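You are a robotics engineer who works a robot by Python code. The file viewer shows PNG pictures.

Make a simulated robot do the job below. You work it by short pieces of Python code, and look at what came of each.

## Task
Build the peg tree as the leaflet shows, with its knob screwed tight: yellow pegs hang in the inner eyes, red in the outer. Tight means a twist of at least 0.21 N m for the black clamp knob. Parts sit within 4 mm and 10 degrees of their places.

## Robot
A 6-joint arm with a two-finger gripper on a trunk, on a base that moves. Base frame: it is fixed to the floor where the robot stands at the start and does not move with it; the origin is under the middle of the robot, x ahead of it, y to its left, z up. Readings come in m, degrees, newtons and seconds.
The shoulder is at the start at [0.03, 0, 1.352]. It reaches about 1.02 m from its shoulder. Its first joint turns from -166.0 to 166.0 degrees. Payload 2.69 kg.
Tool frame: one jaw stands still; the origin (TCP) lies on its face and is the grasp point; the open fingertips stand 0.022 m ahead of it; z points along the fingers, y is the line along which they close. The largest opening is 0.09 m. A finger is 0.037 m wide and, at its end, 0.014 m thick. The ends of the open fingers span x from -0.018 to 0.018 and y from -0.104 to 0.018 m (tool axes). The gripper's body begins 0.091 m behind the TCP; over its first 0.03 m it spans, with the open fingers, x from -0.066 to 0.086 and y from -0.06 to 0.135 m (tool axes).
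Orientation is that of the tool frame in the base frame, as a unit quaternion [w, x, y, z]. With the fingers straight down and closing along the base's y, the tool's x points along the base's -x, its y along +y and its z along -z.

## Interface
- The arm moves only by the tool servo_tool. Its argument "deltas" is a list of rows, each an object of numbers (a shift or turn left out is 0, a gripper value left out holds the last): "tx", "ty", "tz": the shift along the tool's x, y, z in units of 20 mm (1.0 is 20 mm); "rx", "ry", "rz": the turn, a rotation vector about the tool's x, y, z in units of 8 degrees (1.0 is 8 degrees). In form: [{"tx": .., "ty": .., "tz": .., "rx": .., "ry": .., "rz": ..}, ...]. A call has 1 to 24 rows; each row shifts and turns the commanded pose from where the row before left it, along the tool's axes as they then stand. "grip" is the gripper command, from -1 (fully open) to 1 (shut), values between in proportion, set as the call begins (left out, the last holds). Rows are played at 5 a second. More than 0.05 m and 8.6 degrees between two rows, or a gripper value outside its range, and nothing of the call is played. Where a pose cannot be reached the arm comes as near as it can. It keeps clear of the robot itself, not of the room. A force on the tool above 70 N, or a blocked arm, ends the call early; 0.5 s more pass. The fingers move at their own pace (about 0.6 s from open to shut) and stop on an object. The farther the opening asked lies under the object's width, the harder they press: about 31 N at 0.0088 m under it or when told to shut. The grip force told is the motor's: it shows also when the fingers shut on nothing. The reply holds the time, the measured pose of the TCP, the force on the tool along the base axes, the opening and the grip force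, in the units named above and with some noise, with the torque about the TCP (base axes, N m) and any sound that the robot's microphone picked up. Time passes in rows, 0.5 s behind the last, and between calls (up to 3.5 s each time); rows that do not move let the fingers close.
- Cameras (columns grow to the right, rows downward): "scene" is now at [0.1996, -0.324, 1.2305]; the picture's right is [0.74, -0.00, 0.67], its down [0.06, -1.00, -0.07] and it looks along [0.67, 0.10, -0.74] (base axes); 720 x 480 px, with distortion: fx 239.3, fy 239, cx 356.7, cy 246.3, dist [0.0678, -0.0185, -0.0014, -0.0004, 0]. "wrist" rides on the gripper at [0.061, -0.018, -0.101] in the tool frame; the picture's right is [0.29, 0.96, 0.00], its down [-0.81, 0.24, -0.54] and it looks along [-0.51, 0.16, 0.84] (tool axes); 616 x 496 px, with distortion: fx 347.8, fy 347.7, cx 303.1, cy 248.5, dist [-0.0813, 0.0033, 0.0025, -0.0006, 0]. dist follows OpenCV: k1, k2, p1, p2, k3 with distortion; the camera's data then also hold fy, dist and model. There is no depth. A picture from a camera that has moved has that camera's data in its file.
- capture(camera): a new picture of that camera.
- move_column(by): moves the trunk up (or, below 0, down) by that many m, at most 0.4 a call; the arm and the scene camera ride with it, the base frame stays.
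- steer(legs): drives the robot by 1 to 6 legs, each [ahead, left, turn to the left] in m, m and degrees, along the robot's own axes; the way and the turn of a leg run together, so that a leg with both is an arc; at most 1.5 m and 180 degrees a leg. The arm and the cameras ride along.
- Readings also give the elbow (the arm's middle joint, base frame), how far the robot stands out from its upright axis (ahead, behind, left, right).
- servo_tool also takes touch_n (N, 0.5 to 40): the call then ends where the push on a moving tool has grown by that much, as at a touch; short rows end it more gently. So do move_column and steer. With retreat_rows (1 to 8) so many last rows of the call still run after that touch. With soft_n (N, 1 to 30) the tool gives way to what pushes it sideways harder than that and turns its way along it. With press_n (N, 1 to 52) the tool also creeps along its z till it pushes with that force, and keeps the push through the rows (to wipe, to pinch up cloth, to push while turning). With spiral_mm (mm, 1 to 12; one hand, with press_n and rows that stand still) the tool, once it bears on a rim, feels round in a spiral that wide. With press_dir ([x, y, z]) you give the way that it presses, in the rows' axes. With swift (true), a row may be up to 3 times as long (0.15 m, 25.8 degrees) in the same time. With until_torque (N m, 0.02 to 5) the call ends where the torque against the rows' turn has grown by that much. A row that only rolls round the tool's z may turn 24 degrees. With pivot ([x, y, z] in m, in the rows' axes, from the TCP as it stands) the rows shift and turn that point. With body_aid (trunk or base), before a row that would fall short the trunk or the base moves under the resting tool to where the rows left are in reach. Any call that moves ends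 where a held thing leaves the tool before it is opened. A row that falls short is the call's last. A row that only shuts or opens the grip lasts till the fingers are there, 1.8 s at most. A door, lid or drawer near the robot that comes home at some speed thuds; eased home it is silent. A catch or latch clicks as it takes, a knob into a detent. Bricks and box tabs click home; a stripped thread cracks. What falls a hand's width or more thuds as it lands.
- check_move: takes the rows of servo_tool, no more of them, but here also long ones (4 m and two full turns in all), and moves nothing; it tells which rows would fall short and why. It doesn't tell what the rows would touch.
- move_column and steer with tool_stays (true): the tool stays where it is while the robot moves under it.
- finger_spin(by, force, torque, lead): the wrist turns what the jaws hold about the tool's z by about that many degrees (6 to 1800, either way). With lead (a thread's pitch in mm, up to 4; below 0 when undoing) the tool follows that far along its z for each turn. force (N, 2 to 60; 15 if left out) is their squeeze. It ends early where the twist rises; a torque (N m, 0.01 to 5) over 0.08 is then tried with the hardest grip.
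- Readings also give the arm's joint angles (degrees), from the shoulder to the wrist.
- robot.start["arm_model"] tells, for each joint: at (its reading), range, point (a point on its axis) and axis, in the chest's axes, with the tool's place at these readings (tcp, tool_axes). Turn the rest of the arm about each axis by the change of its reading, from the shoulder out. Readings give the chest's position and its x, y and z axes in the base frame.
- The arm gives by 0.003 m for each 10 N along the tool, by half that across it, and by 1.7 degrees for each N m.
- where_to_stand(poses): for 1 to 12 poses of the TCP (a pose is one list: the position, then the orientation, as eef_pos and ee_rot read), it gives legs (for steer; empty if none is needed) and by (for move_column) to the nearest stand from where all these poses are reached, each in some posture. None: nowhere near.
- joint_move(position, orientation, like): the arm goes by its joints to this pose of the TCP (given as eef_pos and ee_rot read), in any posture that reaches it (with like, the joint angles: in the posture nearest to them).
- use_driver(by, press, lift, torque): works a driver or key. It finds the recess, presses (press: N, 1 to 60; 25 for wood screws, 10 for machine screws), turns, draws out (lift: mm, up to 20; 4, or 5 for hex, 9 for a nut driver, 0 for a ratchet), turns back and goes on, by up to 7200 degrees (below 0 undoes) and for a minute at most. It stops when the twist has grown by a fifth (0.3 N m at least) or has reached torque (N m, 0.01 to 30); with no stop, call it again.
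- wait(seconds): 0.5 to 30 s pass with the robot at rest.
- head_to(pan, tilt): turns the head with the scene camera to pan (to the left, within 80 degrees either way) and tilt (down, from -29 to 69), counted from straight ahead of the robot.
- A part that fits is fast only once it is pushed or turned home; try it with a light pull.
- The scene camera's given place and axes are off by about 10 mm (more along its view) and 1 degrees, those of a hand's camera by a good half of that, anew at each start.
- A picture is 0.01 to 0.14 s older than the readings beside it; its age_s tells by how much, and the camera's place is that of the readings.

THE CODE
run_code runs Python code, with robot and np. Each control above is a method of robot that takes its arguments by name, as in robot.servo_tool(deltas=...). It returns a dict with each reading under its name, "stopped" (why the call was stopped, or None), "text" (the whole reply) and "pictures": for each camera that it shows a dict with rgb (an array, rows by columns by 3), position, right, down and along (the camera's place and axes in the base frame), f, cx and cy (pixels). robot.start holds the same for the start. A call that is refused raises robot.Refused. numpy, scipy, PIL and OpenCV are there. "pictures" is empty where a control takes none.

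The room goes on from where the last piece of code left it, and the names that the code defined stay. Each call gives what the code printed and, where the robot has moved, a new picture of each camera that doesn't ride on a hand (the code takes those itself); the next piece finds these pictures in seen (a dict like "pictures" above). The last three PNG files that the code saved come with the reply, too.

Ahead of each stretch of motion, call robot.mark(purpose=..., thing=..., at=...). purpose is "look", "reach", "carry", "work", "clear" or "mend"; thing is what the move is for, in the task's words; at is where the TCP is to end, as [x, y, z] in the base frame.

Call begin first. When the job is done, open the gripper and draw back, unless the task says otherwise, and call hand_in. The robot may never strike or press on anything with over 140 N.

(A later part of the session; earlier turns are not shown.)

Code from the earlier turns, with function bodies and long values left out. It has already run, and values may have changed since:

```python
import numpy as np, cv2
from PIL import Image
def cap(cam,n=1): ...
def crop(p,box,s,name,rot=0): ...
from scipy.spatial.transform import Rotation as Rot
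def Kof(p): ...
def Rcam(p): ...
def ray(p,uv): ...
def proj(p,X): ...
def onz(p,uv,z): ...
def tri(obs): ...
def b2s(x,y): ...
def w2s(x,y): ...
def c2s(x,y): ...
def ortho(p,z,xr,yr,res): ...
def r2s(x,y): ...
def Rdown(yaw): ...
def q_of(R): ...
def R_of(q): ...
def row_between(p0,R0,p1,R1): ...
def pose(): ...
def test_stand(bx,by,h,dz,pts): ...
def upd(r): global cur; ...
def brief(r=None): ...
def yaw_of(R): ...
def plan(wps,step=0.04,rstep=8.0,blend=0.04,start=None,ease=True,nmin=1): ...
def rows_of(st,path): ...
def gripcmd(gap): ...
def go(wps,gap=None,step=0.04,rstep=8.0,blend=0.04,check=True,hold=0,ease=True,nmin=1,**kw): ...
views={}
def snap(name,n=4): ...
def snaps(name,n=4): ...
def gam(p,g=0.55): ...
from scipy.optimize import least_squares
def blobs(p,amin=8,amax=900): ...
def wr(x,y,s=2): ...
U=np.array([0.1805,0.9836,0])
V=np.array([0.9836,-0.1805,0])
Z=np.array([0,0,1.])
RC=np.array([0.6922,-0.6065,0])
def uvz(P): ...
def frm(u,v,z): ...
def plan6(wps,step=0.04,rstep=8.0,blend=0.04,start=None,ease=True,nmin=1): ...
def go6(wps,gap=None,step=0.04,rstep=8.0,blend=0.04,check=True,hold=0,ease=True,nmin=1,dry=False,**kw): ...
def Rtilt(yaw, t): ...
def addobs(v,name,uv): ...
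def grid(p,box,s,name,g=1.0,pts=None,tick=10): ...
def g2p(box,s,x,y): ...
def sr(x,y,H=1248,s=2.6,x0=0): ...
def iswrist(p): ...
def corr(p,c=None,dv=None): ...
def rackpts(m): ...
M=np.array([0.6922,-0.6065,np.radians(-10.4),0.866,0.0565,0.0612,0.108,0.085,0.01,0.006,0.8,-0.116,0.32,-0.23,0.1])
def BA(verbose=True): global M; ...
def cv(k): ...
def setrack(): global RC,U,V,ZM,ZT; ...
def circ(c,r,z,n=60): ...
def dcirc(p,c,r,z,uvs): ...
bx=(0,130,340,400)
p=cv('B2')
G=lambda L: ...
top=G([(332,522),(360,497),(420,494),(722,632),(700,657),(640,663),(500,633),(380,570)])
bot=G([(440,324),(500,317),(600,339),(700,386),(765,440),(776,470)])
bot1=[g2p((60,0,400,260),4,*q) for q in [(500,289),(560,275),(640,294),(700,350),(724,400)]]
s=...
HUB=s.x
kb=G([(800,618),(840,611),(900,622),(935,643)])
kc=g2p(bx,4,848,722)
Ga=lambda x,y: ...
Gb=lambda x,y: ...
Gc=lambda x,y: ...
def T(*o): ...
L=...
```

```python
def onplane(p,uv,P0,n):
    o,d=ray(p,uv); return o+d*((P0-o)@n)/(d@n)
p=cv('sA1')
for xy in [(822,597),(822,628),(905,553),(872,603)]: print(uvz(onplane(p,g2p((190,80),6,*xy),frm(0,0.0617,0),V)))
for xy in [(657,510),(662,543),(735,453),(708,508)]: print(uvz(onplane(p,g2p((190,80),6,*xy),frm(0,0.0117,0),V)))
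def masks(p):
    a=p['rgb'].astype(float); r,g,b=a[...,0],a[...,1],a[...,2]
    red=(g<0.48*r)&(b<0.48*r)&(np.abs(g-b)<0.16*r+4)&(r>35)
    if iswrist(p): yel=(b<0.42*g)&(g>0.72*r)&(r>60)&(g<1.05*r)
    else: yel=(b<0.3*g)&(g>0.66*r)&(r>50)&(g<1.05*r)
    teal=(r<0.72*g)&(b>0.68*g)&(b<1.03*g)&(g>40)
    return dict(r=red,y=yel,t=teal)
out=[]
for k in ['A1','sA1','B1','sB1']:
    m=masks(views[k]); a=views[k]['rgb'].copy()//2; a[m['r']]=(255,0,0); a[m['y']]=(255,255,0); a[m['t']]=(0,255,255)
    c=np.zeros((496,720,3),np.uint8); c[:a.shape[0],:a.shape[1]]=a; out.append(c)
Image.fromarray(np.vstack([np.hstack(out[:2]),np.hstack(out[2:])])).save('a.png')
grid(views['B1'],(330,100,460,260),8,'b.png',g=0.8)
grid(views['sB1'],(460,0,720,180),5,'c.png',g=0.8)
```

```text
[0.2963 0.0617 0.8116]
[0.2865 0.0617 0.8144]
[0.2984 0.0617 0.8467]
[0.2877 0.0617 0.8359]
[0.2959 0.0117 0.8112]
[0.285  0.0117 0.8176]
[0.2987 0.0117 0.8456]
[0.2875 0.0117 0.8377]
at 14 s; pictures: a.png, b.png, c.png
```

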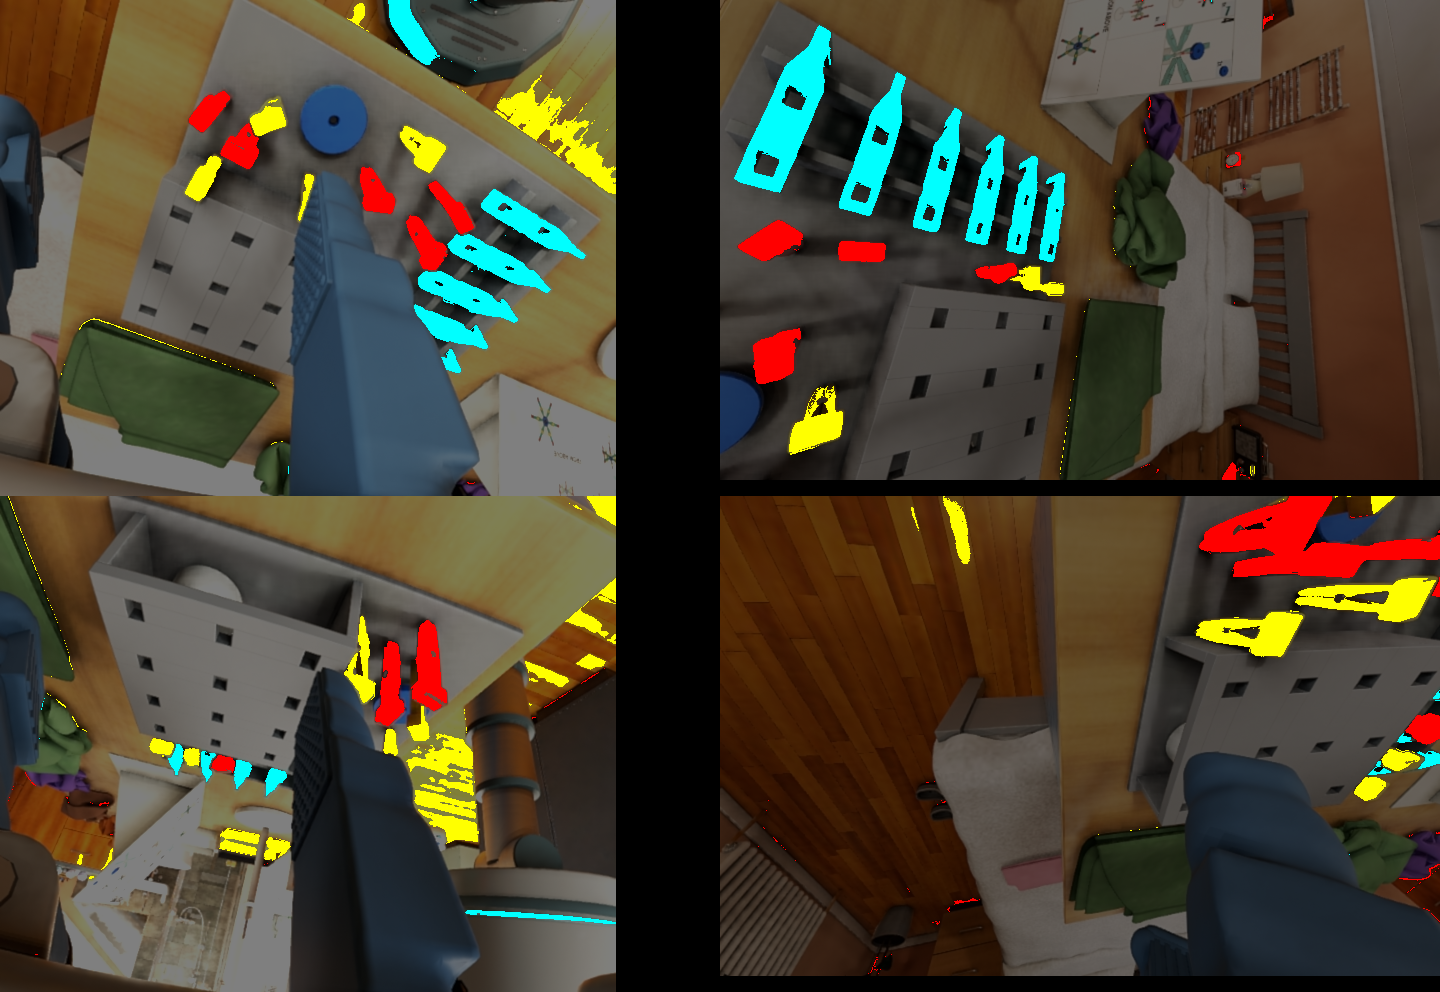

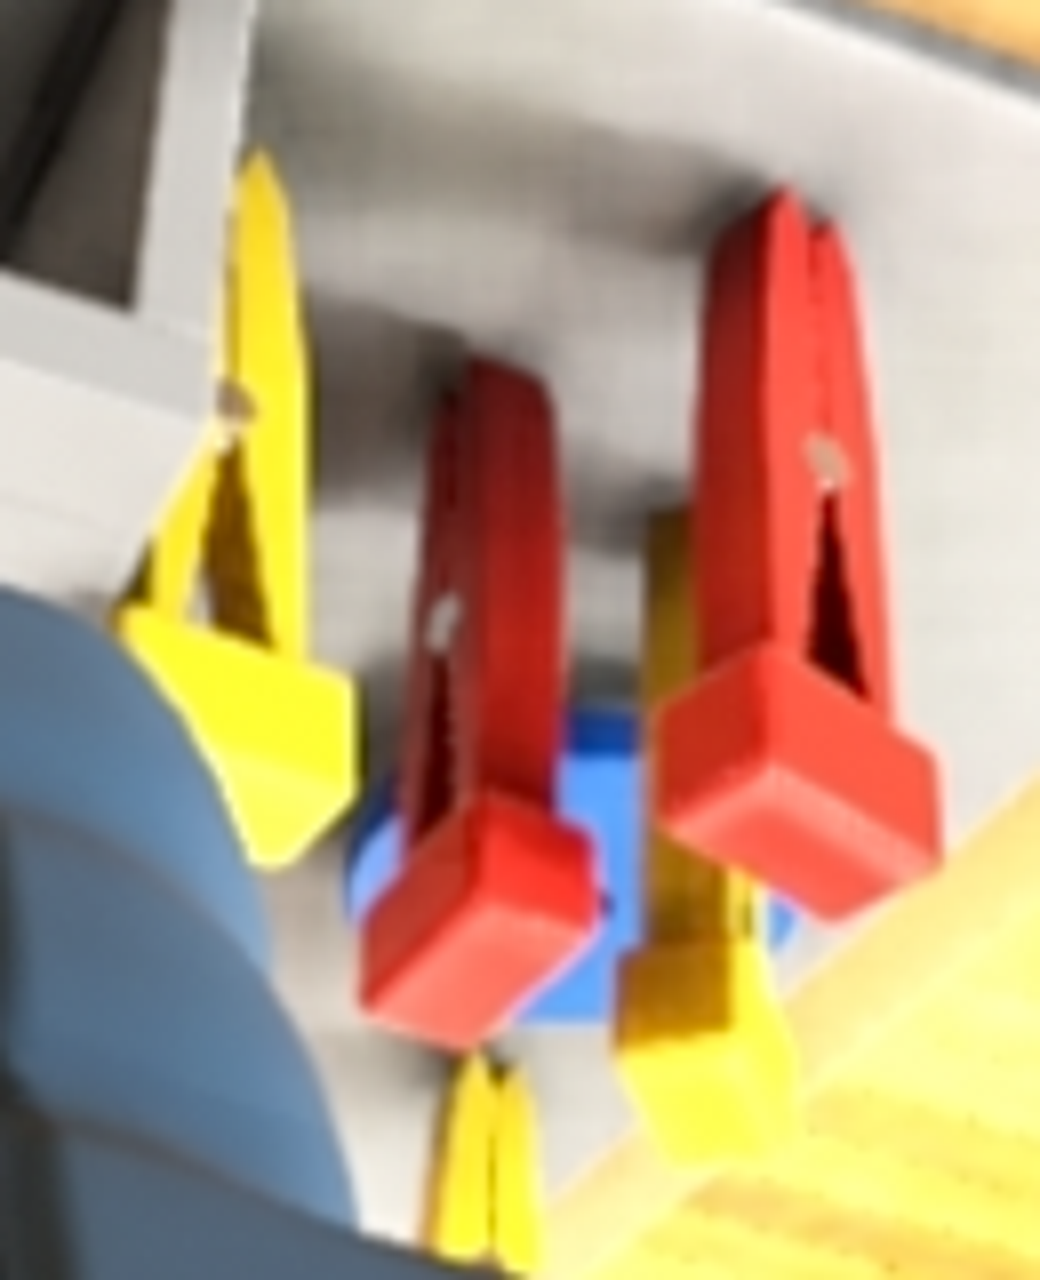

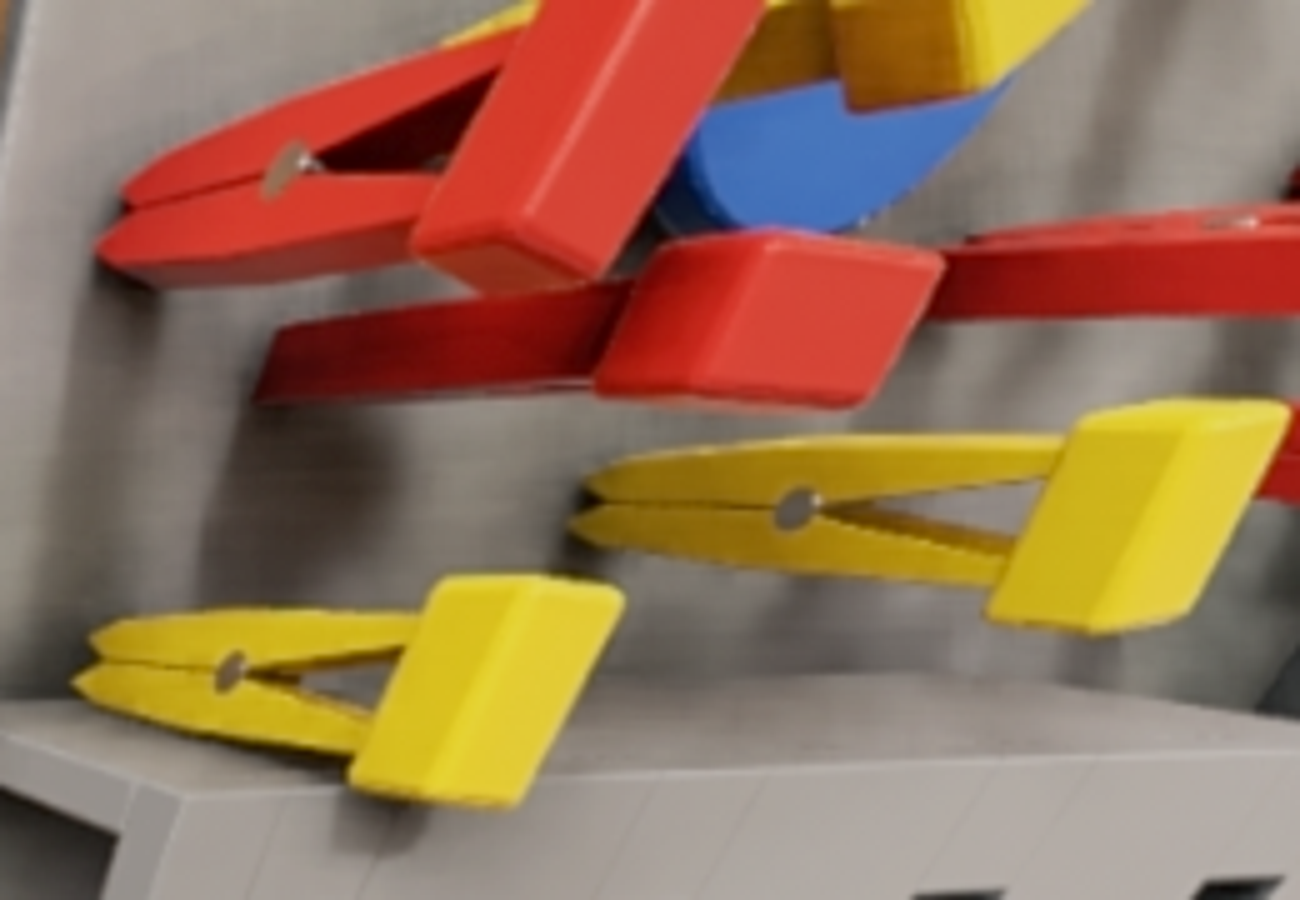

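```python
from scipy.spatial import ConvexHull
def box(x0,x1,y0,y1,z0,z1,c=0):
    if c==0: return np.array([[x,y,z] for x in (x0,x1) for y in (y0,y1) for z in (z0,z1)])
    return np.vstack([box(x0,x1,y0+c,y1-c,z0+c,z1-c),box(x0+c,x1-c,y0,y1,z0+c,z1-c),box(x0+c,x1-c,y0+c,y1-c,z0,z1)])
PD=np.array([0.012,0.006,0.012,0.076,0.0072,0.0045,0.004])  # head half x, half y, head height, total, shank half x, half y, tip half x
def pegparts(d=None):
    hx,hy,hh,L,sx,sy,tx=PD if d is None else d   # origin: middle of the head's top, z up, x along the head
    sh=np.vstack([box(-sx,sx,-sy,sy,-hh,-hh),box(-sx*0.93,sx*0.93,-sy,sy,-L*0.7,-L*0.7),box(-tx*1.2,tx*1.2,-sy,sy,-L+0.005,-L+0.005),box(-tx*0.6,tx*0.6,-sy,sy,-L,-L)])
    return [box(-hx,hx,-hy,hy,-hh,0,0.0007),sh]
def isc(c,col,wrist):
    r,g,b=c[...,0],c[...,1],c[...,2]
    if col=='r': return (g<0.55*r)&(b<0.55*r)&(np.abs(g-b)<0.18*r+4)&(r>30)
    if col=='y': return ((b<0.36*g)&(g>0.55*r)&(r>45)&(g<1.05*r))|((g>0.93*r)&(b<0.7*g)&(r>200))
    if col=='t': return (r<0.78*g)&(b>0.66*g)&(b<1.04*g)&(g>30)
    if col=='b': return (r<0.45*b)&(g<0.7*b)&(b>60)
    if col=='any': return np.ones(r.shape,bool)
def fingerpix(c):
    r,g,b=c[...,0],c[...,1],c[...,2]; return (b>1.12*g)&(g>1.1*r)&(r>0.3*b)
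def sil_samples(p,parts,Rm,t,sp=2.0):
    hulls=[]
    for P in parts:
        X=P@Rm.T+t
        if ((X-p['position'])@p['along']).min()<0.01: return []
        uv=proj(p,X)
        if np.abs(uv).max()>1500: return []
        h=ConvexHull(uv); hulls.append((P,uv,h))
    out=[]
    for i,(P,uv,h) in enumerate(hulls):
        vs=h.vertices
        for a,b in zip(vs,np.roll(vs,-1)):
            l=np.linalg.norm(uv[b]-uv[a])
            if l<3: continue
            n=np.array([uv[b,1]-uv[a,1],uv[a,0]-uv[b,0]])/l
            for f in np.linspace(1.2/l,1-1.2/l,max(1,int(l/sp))):
                q=uv[a]*(1-f)+uv[b]*f+n*1.5
                if any(j!=i and (hh.equations[:,:2]@q+hh.equations[:,2]).max()<0.5 for j,(_,_,hh) in enumerate(hulls)): continue
                out.append((i,a,b,f,n))
    return out
def find_edges(p,pts,nrm,col,rng):
    img=p['rgb'].astype(np.float32); ts=np.arange(-rng-2.5,rng+2.51,0.5)
    Q=(pts[:,None,:]+ts[None,:,None]*nrm[:,None,:]).astype(np.float32)
    C=cv2.remap(img,Q[...,0],Q[...,1],cv2.INTER_LINEAR,borderMode=cv2.BORDER_REPLICATE)
    h,w=img.shape[:2]; off=np.full(len(pts),np.nan)
    I=C[:,:-8];O=C[:,8:]; D=np.linalg.norm(C[:,6:-2]-C[:,2:-6],axis=2)
    ok=isc(I,col,True)&(~isc(O,col,True) if col!='any' else True)&~(fingerpix(O)&(col!='b'))&(np.linalg.norm(I-O,axis=2)>25)
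    tt=ts[4:-4]; sc=np.where(ok,D*np.exp(-(tt/(rng*1.0))**2),0)
    for i in range(len(pts)):
        if not(3<pts[i,0]<w-4 and 3<pts[i,1]<h-4): continue
        j=sc[i].argmax()
        if sc[i,j]<8: continue
        a,b=C[i,j]**2.2,C[i,j+8]**2.2; a,b=C[i,j],C[i,j+8]; f=(C[i,j:j+9]-a)@(b-a)/((b-a)@(b-a))
        k=np.nonzero((f[:-1]<0.5)&(f[1:]>=0.5))[0]
        if len(k)==0: continue
        k=k[np.abs(k-3.5).argmin()]; off[i]=ts[j+k]+0.5*(0.5-f[k])/(f[k+1]-f[k])
    return off
def fit_model(ps,model,x0,col,rngs=(6,4,2.5,2),prior=None,scale=None,use=None):
    """model(x)->(parts,R,t)"""
    x=np.array(x0,float); x00=x.copy(); info=None
    for rng in rngs:
        obs=[]
        parts,Rm,t=model(x)
        for p in ps:
            S=sil_samples(p,parts,Rm,t)
            if use is not None: S=[s for s in S if use(p,parts[s[0]][s[1]]*(1-s[3])+parts[s[0]][s[2]]*s[3])]
            if not S: continue
            offs=np.r_[0,np.cumsum([len(q) for q in parts])]
            ia=np.array([offs[s[0]]+s[1] for s in S]); ib=np.array([offs[s[0]]+s[2] for s in S]); f=np.array([s[3] for s in S])[:,None]; n=np.array([s[4] for s in S])
            A=np.vstack(parts); uv=proj(p,(A[ia]*(1-f)+A[ib]*f)@Rm.T+t); o=find_edges(p,uv,n,col,rng); g=np.isfinite(o)
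            if g.sum()>3: obs.append((p,ia[g],ib[g],f[g],n[g],uv[g]+n[g]*o[g,None]))
        if not obs: return x,dict(n=0,rms=9)
        def res(x):
            parts,Rm,t=model(x); A=np.vstack(parts)@Rm.T+t
            r=[((proj(p,A[ia]*(1-f)+A[ib]*f)-q)*n).sum(1) for p,ia,ib,f,n,q in obs]
            if prior is not None: r.append((x-x00)/prior*0.7)
            return np.concatenate(r)
        s=least_squares(res,x,loss='cauchy',f_scale=max(0.6,rng/4),x_scale=scale if scale is not None else 'jac'); x=s.x
        nn=sum(len(o[1]) for o in obs); info=dict(n=nn,rms=float(np.median(np.abs(s.fun[:nn]))*1.48),obs=obs)
    return x,info
def Rz(d): return Rot.from_euler('z',d,degrees=True).as_matrix()
def draw(p,items,box_=None,s=2,name='a.png',g=1.0,extra=None):
    h,w=p['rgb'].shape[:2]; box_=box_ or (0,0,w,h)
    a=np.array(Image.fromarray(gam(p,g) if g!=1 else p['rgb']).crop(box_).resize((int((box_[2]-box_[0])*s),int((box_[3]-box_[1])*s)),Image.BICUBIC))
    for parts,Rm,t in items:
        for P in parts:
            X=P@Rm.T+t
            if ((X-p['position'])@p['along']).min()<0.01: continue
            uv=proj(p,X)
            if np.abs(uv).max()>2000: continue
            hh=ConvexHull(uv,qhull_options='QJ'); q=((uv[hh.vertices]+.5-box_[:2])*s*8).astype(np.int32); cv2.polylines(a,[q],True,(255,0,255),1,cv2.LINE_AA,3)
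    if extra is not None:
        for uv in proj(p,extra): cv2.circle(a,tuple(((uv+.5-box_[:2])*s).round().astype(int).tolist()),2,(0,0,255),-1)
    if name: Image.fromarray(a).save(name)
    return a
zt=ZM+0.076
def pk(k,uv): return onz(cv(k),uv,zt)
def yawk(k,a,b): d=pk(k,a)-pk(k,b); return np.degrees(np.arctan2(d[1],d[0]))
init={'Y1':('A1',wr(365,676),wr(375,648),wr(343,690)),'Y2':('sA1',sr(1135,1000),sr(1120,935),sr(1150,1068)),'Y3':('A1',wr(695,745),wr(725,735),wr(662,753)),'Y4':('A1',wr(832,618),wr(848,595),wr(818,645)),
'Y5':('sA1',sr(718,424),sr(694,424),sr(743,424)),'Y6':('sA1',sr(752,367),sr(752,353),sr(751,383)),
'R1':('sA1',sr(625,1115),sr(592,1065),sr(660,1165)),'R2':('sA1',sr(653,880),sr(655,822),sr(652,938)),'R3':('A1',wr(474,580),wr(445,578),wr(504,582)),'R4':('A1',wr(753,680),wr(725,668),wr(783,694)),'R5':('A1',wr(820,765),wr(842,738),wr(798,792)),'R6':('sA1',sr(708,496),sr(698,480),sr(720,514))}
PEG={n:np.r_[pk(k,c)[:2],yawk(k,a,b)] for n,(k,c,a,b) in init.items()}
vs=[cv(k) for k in ['A1','A2','B1','sA1','sA1b','sA2','sB1']]
for n in ['R5','R3','Y2','Y4']:
    x,inf=fit_model(vs,lambda x:(pegparts(x[3:]),Rz(x[2]),np.array([x[0],x[1],ZM+x[6]])),np.r_[PEG[n],PD],n[0].lower(),prior=np.r_[.01,.01,30,[.003]*7])
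    print(n,x,inf['n'],inf['rms'])
```

```text
R5 [  0.5266  -0.6662 -26.8402   0.0118   0.0066   0.0132   0.0792   0.0081
   0.0046   0.0048] 359 0.27237279069089154
R3 [ 0.5552 -0.523  99.0218  0.0118  0.0065  0.0132  0.0788  0.0079  0.0048
  0.0046] 390 0.2371502642718682
Y2 [ 0.5771 -0.5742 -1.8428  0.0116  0.0069  0.0133  0.0792  0.0083  0.0047
  0.0046] 387 0.42913159739981427
Y4 [  0.5791  -0.6619 -15.2242   0.0118   0.007    0.0132   0.082    0.0056
   0.0044  -0.0033] 265 0.6420259061512961
at 14 s; pictures: none, as the robot has not moved
```

```python
PD=np.array([0.0118,0.0065,0.0132,0.079,0.008,0.0046,0.0046])
pegm=lambda x:(pegparts(),Rz(x[2]),np.array([x[0],x[1],ZM+PD[3]]))
for n in PEG:
    x,inf=fit_model(vs,pegm,PEG[n],n[0].lower(),prior=np.r_[.01,.01,30]); PEG[n]=x
    print(n,x,'uv',uvz([x[0],x[1],0])[:2],'yaw rel V',round(x[2]+10.18,1),inf['n'],round(inf['rms'],2))
its=[pegm(x) for x in PEG.values()]
a=draw(cv('A1'),its,(170,70,480,290),3,None); b=draw(cv('sA1'),its,(0,200,360,480),2.583,None)
Image.fromarray(np.vstack([a[:,:925],b[:,:925]])).save('a.png')
Xw,e=tri([(cv('A1'),wr(564,750)),(cv('sA1b'),(968/2-.5,292/2-.5)),(cv('W0'),w2s(655,825))]); print('washer',Xw,uvz(Xw),e)
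cyl=lambda r,z0,z1,n=36: np.vstack([circ([0,0],r,z0,n),circ([0,0],r,z1,n)])
x,inf=fit_model([cv(k) for k in ['A1','sA1b','sA1','S1','sA2']],lambda x:([cyl(x[2],x[4],x[3],24)],np.eye(3),np.array([x[0],x[1],ZM])),[Xw[0],Xw[1],0.03,0.012,0.0],'b',prior=np.array([.01]*5)); print(x,inf['n'],inf['rms']); WASH=x
import matplotlib; matplotlib.use('Agg'); import matplotlib.pyplot as plt
def planfig(extra=None,name='b.png',lim=(-0.23,0.35,-0.25,0.13)):
    fig,ax=plt.subplots(figsize=(14,9.5))
    def rect(u0,u1,v0,v1,**k): ax.fill([u0,u1,u1,u0],[v0,v0,v1,v1],**k)
    rect(-0.111,0.324,-0.224,0.104,color='0.9'); rect(-0.106,0.106,-0.085,0.085,color='0.75'); rect(-0.106,0.106,-0.085,-0.0775,color='0.4'); rect(-0.106,0.106,0.0775,0.085,color='0.4')
    rect(0.196,0.205,-0.21,0.09,color='0.5'); rect(0.258,0.267,-0.21,0.09,color='0.5')
    for i in range(6): v=-0.185+0.05*i; rect(0.162,0.26,v-0.01,v+0.01,color='c'); rect(0.26,0.297,v-0.0033,v+0.0033,color='c')
    for n,x in PEG.items():
        P=np.array([uvz(Rz(x[2])@np.array([a*0.0118,b*0.0065,0])+[x[0],x[1],0]) for a,b in [(1,1),(1,-1),(-1,-1),(-1,1)]]); ax.fill(P[:,0],P[:,1],color='r' if n[0]=='R' else 'gold'); ax.text(P[:,0].mean(),P[:,1].mean(),n)
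    for c,r,col in [(uvz([*HUB[:2],0]),0.03,'w'),((0.026,-0.017),0.016,'k'),(uvz([*WASH[:2],0]),WASH[2],'b')]: ax.add_patch(plt.Circle(c[:2],r,color=col))
    if extra:
        for P in extra: P=np.array([uvz(q) for q in P]); ax.plot(np.r_[P[:,0],P[0,0]],np.r_[P[:,1],P[0,1]],'m',lw=1)
    ax.set_xlim(lim[1],lim[0]); ax.set_ylim(lim[2],lim[3]); ax.set_aspect('equal'); ax.grid(alpha=.4); ax.set_xlabel('u'); ax.set_ylabel('v'); fig.tight_layout(); fig.savefig(name); plt.close(fig)
planfig()
```

```text
Y1 [ 0.5076 -0.5017 -7.3948] uv [ 0.0685 -0.1957] yaw rel V 2.8 200 0.53
Y2 [ 0.5771 -0.5744 -0.8373] uv [ 0.0093 -0.1144] yaw rel V 9.3 390 0.64
Y3 [  0.519   -0.6228 -57.811 ] uv [-0.0486 -0.1631] yaw rel V -47.6 204 0.47
Y4 [  0.5809  -0.662  -16.637 ] uv [-0.0763 -0.0952] yaw rel V -6.5 220 2.12
Y5 [ 0.7374 -0.4761 86.6876] uv [0.1344 0.026 ] yaw rel V 96.9 181 0.62
Y6 [ 0.7701 -0.4929 -4.3023] uv [0.1236 0.0611] yaw rel V 5.9 196 0.47
R1 [ 0.5486 -0.4511 52.7544] uv [ 0.1256 -0.1643] yaw rel V 62.9 144 0.17
R2 [ 0.5897 -0.4557  0.0269] uv [ 0.1283 -0.1231] yaw rel V 10.2 134 0.46
R3 [ 0.5552 -0.523  99.7023] uv [ 0.056 -0.145] yaw rel V 109.9 391 0.33
R4 [ 0.5476 -0.6378 76.2786] uv [-0.0584 -0.1323] yaw rel V 86.5 366 0.47
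R5 [  0.5266  -0.6662 -26.349 ] uv [-0.09  -0.148] yaw rel V -16.2 361 0.41
R6 [ 0.701  -0.4717 26.05  ] uv [ 0.1322 -0.0107] yaw rel V 36.2 169 0.4
washer [ 0.5155 -0.5709  0.825 ] [ 0.0018 -0.1757  0.825 ] [[-0.5, -0.8], [-0.0, 0.8], [0.7, 0.3]]
[ 0.5159 -0.5704  0.0288  0.0174  0.0146] 292 0.20605009430623367
Traceback (most recent call last):
  File "code26", line 13, in <module>
    import matplotlib; matplotlib.use('Agg'); import matplotlib.pyplot as plt
    ^^^^^^^^^^^^^^^^^
ModuleNotFoundError: No module named 'matplotlib'
at 14 s; pictures: a.png
```

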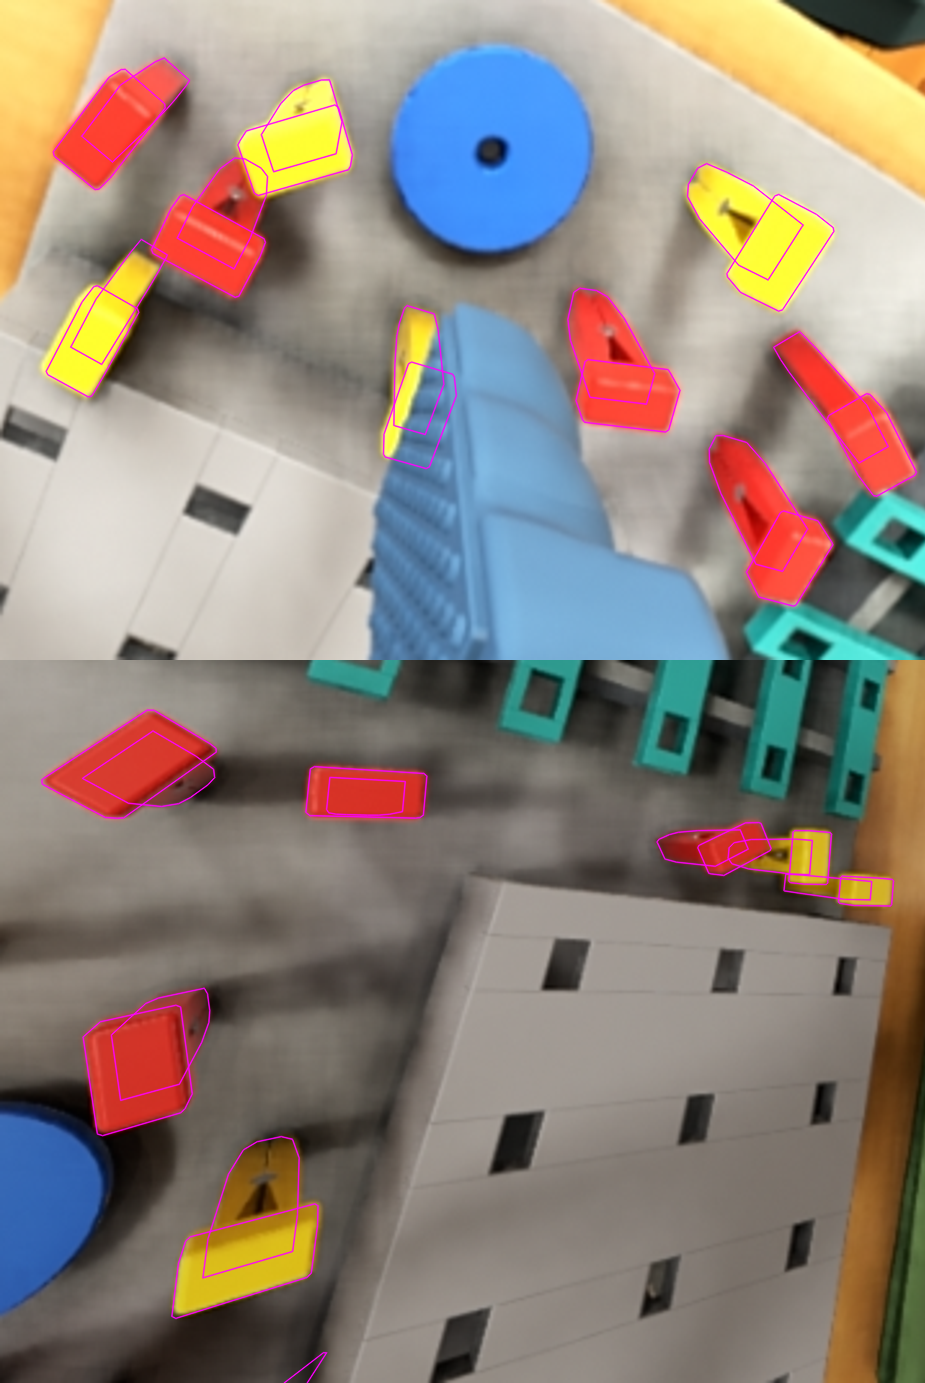

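```python
def planfig(extra=None,name='b.png',lim=(-0.23,0.35,-0.25,0.13),sc=2400):
    a=np.full((int((lim[3]-lim[2])*sc),int((lim[1]-lim[0])*sc),3),255,np.uint8)
    f=lambda u,v:(int((lim[1]-u)*sc),int((lim[3]-v)*sc))
    def poly(P,c): cv2.fillPoly(a,[np.array([f(*q[:2]) for q in P])],c)
    def rect(u0,u1,v0,v1,c): poly([(u0,v0),(u1,v0),(u1,v1),(u0,v1)],c)
    rect(-0.111,0.324,-0.224,0.104,(230,)*3); rect(-0.106,0.106,-0.085,0.085,(190,)*3); rect(-0.106,0.106,-0.085,-0.0775,(90,)*3); rect(-0.106,0.106,0.0775,0.085,(90,)*3)
    rect(0.196,0.205,-0.21,0.09,(120,)*3); rect(0.258,0.267,-0.21,0.09,(120,)*3)
    for i in range(6): v=-0.185+0.05*i; rect(0.162,0.26,v-0.01,v+0.01,(0,190,170)); rect(0.26,0.297,v-0.0033,v+0.0033,(0,190,170))
    for n,x in PEG.items():
        P=np.array([uvz(Rz(x[2])@np.array([i*0.0118,j*0.0065,0])+[x[0],x[1],0]) for i,j in [(1,1),(1,-1),(-1,-1),(-1,1)]]); poly(P,(255,60,60) if n[0]=='R' else (240,200,0)); cv2.putText(a,n,f(P[:,0].mean()+0.005,P[:,1].mean()-0.002),0,0.5,(0,0,0),1)
    for c,r,col in [(uvz([*HUB[:2],0]),0.03,(255,255,240)),((0.026,-0.017),0.016,(0,0,0)),(uvz([*WASH[:2],0]),WASH[2],(0,80,255))]: cv2.circle(a,f(*c[:2]),int(r*sc),col,-1)
    for u in np.arange(-0.2,0.35,0.05): cv2.line(a,f(u,-1),f(u,1),(170,170,255),1); cv2.putText(a,'%.2f'%u,(f(u,0)[0],14),0,0.45,(0,0,0),1)
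    for v in np.arange(-0.25,0.15,0.05): cv2.line(a,f(-1,v),f(1,v),(170,170,255),1); cv2.putText(a,'%.2f'%v,(0,f(0,v)[1]),0,0.45,(0,0,0),1)
    for P in extra or []: cv2.polylines(a,[np.array([f(*uvz(q)[:2]) for q in P])],True,(255,0,255),1)
    Image.fromarray(a).save(name)
planfig(name='c.png')
WN=dict(position=np.array([0.061,-0.018,-0.101]))
def toolcam(k):
    p=cv(k); q=dict(p); R=views[k]['R']; t=views[k]['tcp']
    q['position']=R.T@(p['position']-t)
    for n in ('right','down','along'): q[n]=R.T@p[n]
    return q
for k in ['A1b','A2','B1','B2','sA1b','sA2','sB1','sB2']: q=toolcam(k); print(k,q['position'],q['along'],q['right'])
tw,ts=toolcam('A1b'),toolcam('sA1b')
marks=np.array([[x,y,z] for x in (-0.0185,0.0185) for y in (0,) for z in np.arange(0.022,-0.07,-0.011)]+[[x,-0.09,z] for x in (-0.0185,0.0185) for z in np.arange(0.022,-0.03,-0.011)])
draw(tw,[],(0,60,500,496),2.6,'a.png',0.8,extra=marks); draw(ts,[],(400,240,720,480),4,'b.png',0.6,extra=marks)
```

```text
A1b [ 0.0596 -0.0157 -0.1058] [-0.5139  0.1569  0.8433] [ 0.2906  0.9568 -0.001 ]
A2 [ 0.0597 -0.016  -0.1049] [-0.5162  0.159   0.8416] [ 0.2906  0.9568 -0.0025]
B1 [ 0.059  -0.0169 -0.1061] [-0.5135  0.1585  0.8433] [ 0.291   0.9567 -0.0026]
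B2 [ 0.0586 -0.0162 -0.105 ] [-0.5156  0.1572  0.8423] [ 0.2898  0.9571 -0.0012]
sA1b [ 0.0332  0.0698 -0.0715] [ 0.2829 -0.5318  0.7982] [-0.9387  0.0173  0.3443]
sA2 [ 0.0336  0.0702 -0.0712] [ 0.2799 -0.5315  0.7995] [-0.94    0.0176  0.3408]
sB1 [ 0.0342  0.07   -0.0729] [ 0.2818 -0.5302  0.7997] [-0.9389  0.0195  0.3437]
sB2 [ 0.0339  0.0698 -0.0722] [ 0.2803 -0.5317  0.7992] [-0.9392  0.02    0.3427]
at 14 s; pictures: c.png, a.png, b.png
```

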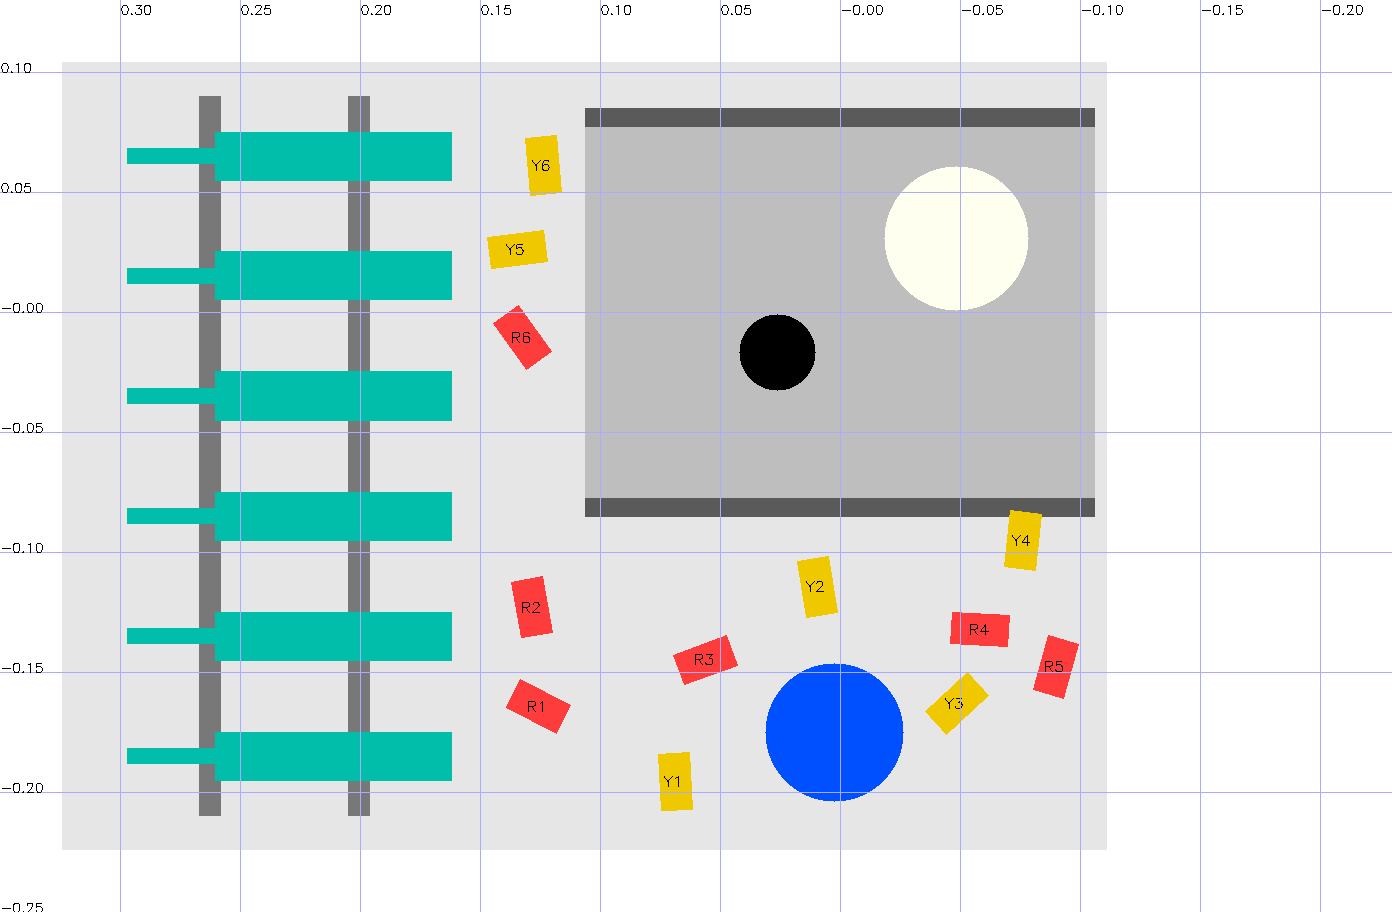

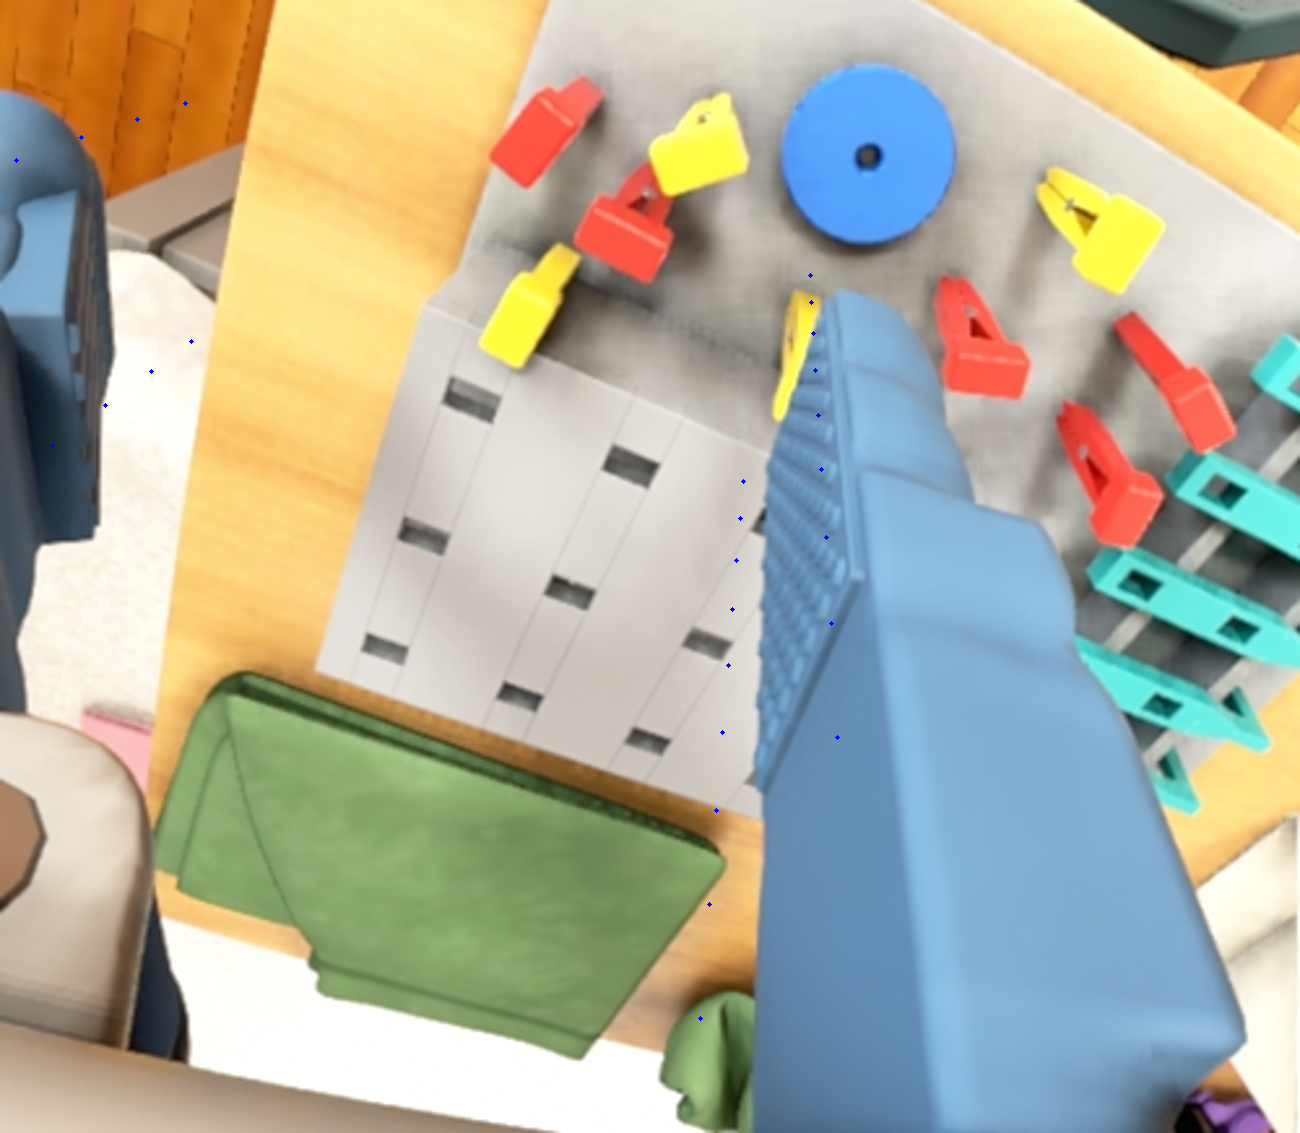

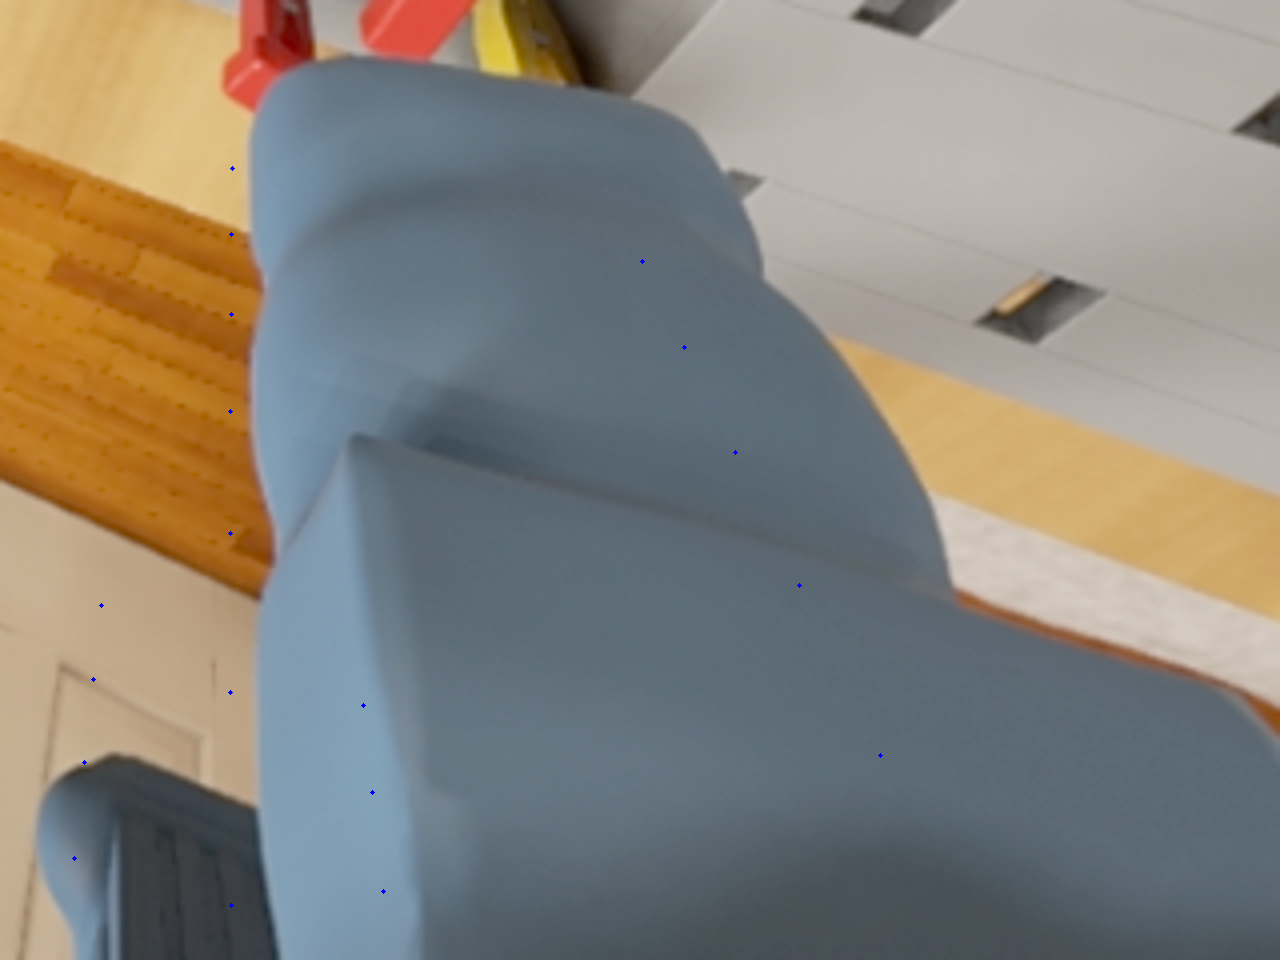

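```python
for xy in [(838,290),(900,312),(945,400),(975,505),(1040,522),(1075,600),(1078,655),(1245,1035),(857,577),(822,302)]:
    uv=g2p((0,60),2.6,*xy); print(xy,onplane(tw,uv,np.array([0.016,0,0]),np.array([1.,0,0])),onplane(tw,uv,np.array([0.012,0,0]),np.array([1.,0,0])))
print('step',tri([(tw,g2p((0,60),2.6,1040,522)),(ts,g2p((400,240),4,355,436))]))
print('moving pad',tri([(tw,g2p((0,60),2.6,78,192)),(ts,g2p((400,240),4,120,812))]))
for xy in [(78,192),(70,315),(98,535),(114,355),(20,92),(0,315)]:
    uv=g2p((0,60),2.6,*xy); print(xy,onplane(tw,uv,np.array([0,-0.09,0]),np.array([0,1.,0])))
print('pad far',[onplane(tw,g2p((0,60),2.6,*xy),np.array([0,0.001,0]),np.array([0,1.,0])) for xy in [(770,460),(757,785),(822,302),(850,577)]])
print(tri([(cv('B1'),wr(744,108)),(cv('S0'),c2s(97,112))]),tri([(cv('B1'),wr(703,326)),(cv('S0'),c2s(484,928))]))
```

```text
(838, 290) [0.016  0.0054 0.0266] [0.012  0.0074 0.0388]
(900, 312) [0.016  0.0154 0.025 ] [0.012  0.0182 0.0369]
(945, 400) [ 0.016   0.0183 -0.0033] [0.012  0.0214 0.0062]
(975, 505) [ 0.016   0.0178 -0.0277] [ 0.012   0.0208 -0.0205]
(1040, 522) [ 0.016   0.0252 -0.0277] [ 0.012   0.029  -0.0205]
(1075, 600) [ 0.016   0.0256 -0.0404] [ 0.012   0.0294 -0.0344]
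(1078, 655) [ 0.016   0.0235 -0.0486] [ 0.012   0.0271 -0.0433]
(1245, 1035) [ 0.016   0.0254 -0.0806] [ 0.012   0.0292 -0.0783]
(857, 577) [ 0.016   0.0036 -0.0451] [ 0.012   0.0054 -0.0395]
(822, 302) [0.016  0.0026 0.0193] [0.012  0.0043 0.0308]
step (array([ 0.0175,  0.0237, -0.0306]), [[-0.2, 0.6], [-0.8, -0.6]])
moving pad (array([ 0.0137, -0.0874, -0.0049]), [[-0.1, 0.2], [-0.1, -0.1]])
(78, 192) [ 0.0121 -0.09   -0.0013]
(70, 315) [-0.0027 -0.09   -0.0048]
(98, 535) [-0.0377 -0.09   -0.0048]
(114, 355) [-0.0121 -0.09    0.003 ]
(20, 92) [ 0.0255 -0.09   -0.0096]
(0, 315) [ 0.0021 -0.09   -0.0163]
pad far [array([-0.0047,  0.001 ,  0.0068]), array([-0.0055,  0.001 , -0.0507]), array([0.0198, 0.001 , 0.0083]), array([ 0.0206,  0.001 , -0.0516])]
(array([0.667 , 0.0042, 1.0759]), [[-0.3, 0.5], [-0.7, 0.2]]) (array([0.669 , 0.0052, 0.8264]), [[0.9, -0.8], [1.1, -0.2]])
at 14 s; pictures: none, as the robot has not moved
```

```python
lens=ts['position']
for xy in [(5,36),(40,32),(68,20),(76,2)]:
    o,d=ray(tw,wr(*xy)); t=(lens-o)@d; print(xy,o+d*t,np.linalg.norm(o+d*t-lens))
print(proj(tw,lens))
# palm edge in the wrist picture
for xy in [(810,2),(1090,55),(1230,75),(1130,65),(1118,230),(1200,318)]:
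    o,d=ray(tw,wr(*xy)); print(xy,onplane(tw,wr(*xy),np.array([0,0,-0.091]),Z),onplane(tw,wr(*xy),np.array([0.012,0,0]),np.array([1.,0,0])))
def chk(pts):
    p0,R0=pose(); rows=[]
    for P,R1 in pts: rows.append(row_between(p0,R0,P,R1)); p0,R0=np.array(P),R1
    return robot.check_move(deltas=rows)['text']
YU=np.degrees(M[2])+90
print(YU,chk([(frm(-0.15,-0.05,0.98),Rdown(YU)),(frm(0.172,-0.09,0.98),Rdown(YU)),(frm(0.172,-0.09,0.86),Rdown(YU)),(frm(0.172,-0.09,0.96),Rdown(YU)),(frm(-0.245,-0.03,0.96),Rdown(YU)),(frm(-0.245,-0.03,0.86),Rdown(YU)),(frm(-0.13,-0.03,0.86),Rdown(YU)),(frm(-0.13,0.02,0.86),Rdown(YU)),(frm(-0.235,0.02,0.86),Rdown(YU)),(frm(-0.235,0.02,0.96),Rdown(YU))]))
```

```text
(5, 36) [ 0.0123  0.0596 -0.0802] 0.02479612083118156
(40, 32) [ 0.0103  0.0572 -0.0797] 0.0273349043002457
(68, 20) [ 0.0085  0.055  -0.08  ] 0.030035420682600657
(76, 2) [ 0.0075  0.054  -0.0813] 0.031739041195327035
[[697.0833 376.6664]]
(810, 2) [ 0.02   -0.0133 -0.091 ] [ 0.012  -0.0129 -0.088 ]
(1090, 55) [ 0.0203 -0.0271 -0.091 ] [ 0.012  -0.0295 -0.0879]
(1230, 75) [ 0.0189 -0.0342 -0.091 ] [ 0.012  -0.0374 -0.0885]
(1130, 65) [ 0.0205 -0.029  -0.091 ] [ 0.012  -0.0318 -0.0878]
(1118, 230) [ 0.0348 -0.0266 -0.091 ] [ 0.012  -0.0366 -0.0774]
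(1200, 318) [ 0.0387 -0.0289 -0.091 ] [ 0.012  -0.0458 -0.0721]
79.82172520077155 every row is in reach
at 14 s; pictures: scene
```

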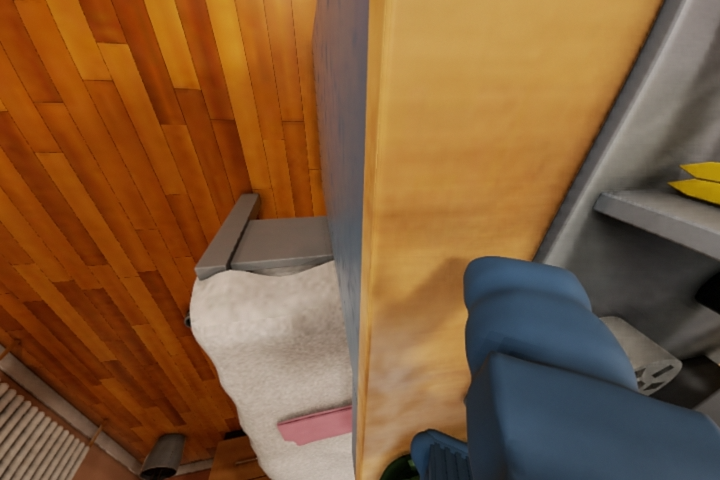

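```python
AD=np.array([0.135,0.0095,0.012,0.0033,0.010,0.036,0.021,0.043])
def armparts(d=None):   # origin: top of the hook's outer face; x toward the free end, z up
    L,w,t,nw,hl,hh,s1,s2=AD if d is None else d
    return [box(s2,L,-w,w,-t,0),np.vstack([box(s1,s1,-nw,nw,-t,0),box(s2,s2,-w,w,-t,0)]),box(0,s1,-nw,nw,-t,0),box(0,hl,-nw,nw,-hh,-t)]
ARM={i:np.r_[frm(0.297,-0.185+0.05*i,0.8503),YU+180] for i in range(6)}
armm=lambda x:(armparts(),Rz(x[3]),x[:3])
vs=[cv(k) for k in ['A1','sA1']]
x,inf=fit_model(vs,lambda x:(armparts(x[4:]),Rz(x[3]),x[:3]),np.r_[ARM[0],AD],'t',rngs=(3,2,2),prior=np.r_[[.003]*3,3,[.002]*8]); print(x,uvz(x[:3]),inf['n'],inf['rms'])
x,inf=fit_model(vs,lambda x:(armparts(x[4:]),Rz(x[3]),x[:3]),np.r_[ARM[2],AD],'t',rngs=(3,2,2),prior=np.r_[[.003]*3,3,[.002]*8]); print(x,uvz(x[:3]),inf['n'],inf['rms'])
robot.mark(purpose='reach',thing='teal arm (as a hook for the hub)',at=list(frm(0.169,-0.198,0.857)))
go6([(frm(-0.165,-0.06,0.965),Rtilt(YU,18)),(frm(0.10,-0.18,0.965),Rdown(YU)),(frm(0.169,-0.198,0.925),Rdown(YU))],gap=0.03,blend=0.06)
p=snap('C1'); s=snaps('sC1')
draw(corr(p),[armm(ARM[i]) for i in range(3)],None,2,'a.png')
```

```text
[  0.5588  -0.2774   0.8494 259.8431   0.1359   0.0096   0.011    0.0036
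   0.0066   0.0383   0.0215   0.0434] [ 0.2984 -0.1849  0.8494] 347 0.1515127819781741
[  0.6571  -0.2961   0.8504 260.011    0.1341   0.0093   0.0131   0.0035
   0.0095   0.0308   0.0213   0.0429] [ 0.2974 -0.0849  0.8504] 252 0.20965243564509173
t17.0 [ 0.5213 -0.4005  0.9251] yaw 80.0 tilt 0.4 F [-0.6, 0.4, -0.1] T [-0.05, 0.02, 0.0] gap 0.03 gf 0.0 stop None J [28.4, 34.4, 0.0, 138.4, -1.5, 6.7, -107.0]
   err mm [-1.8  1.9  0.1] rows 14
at 17 s; pictures: scene, a.png
```

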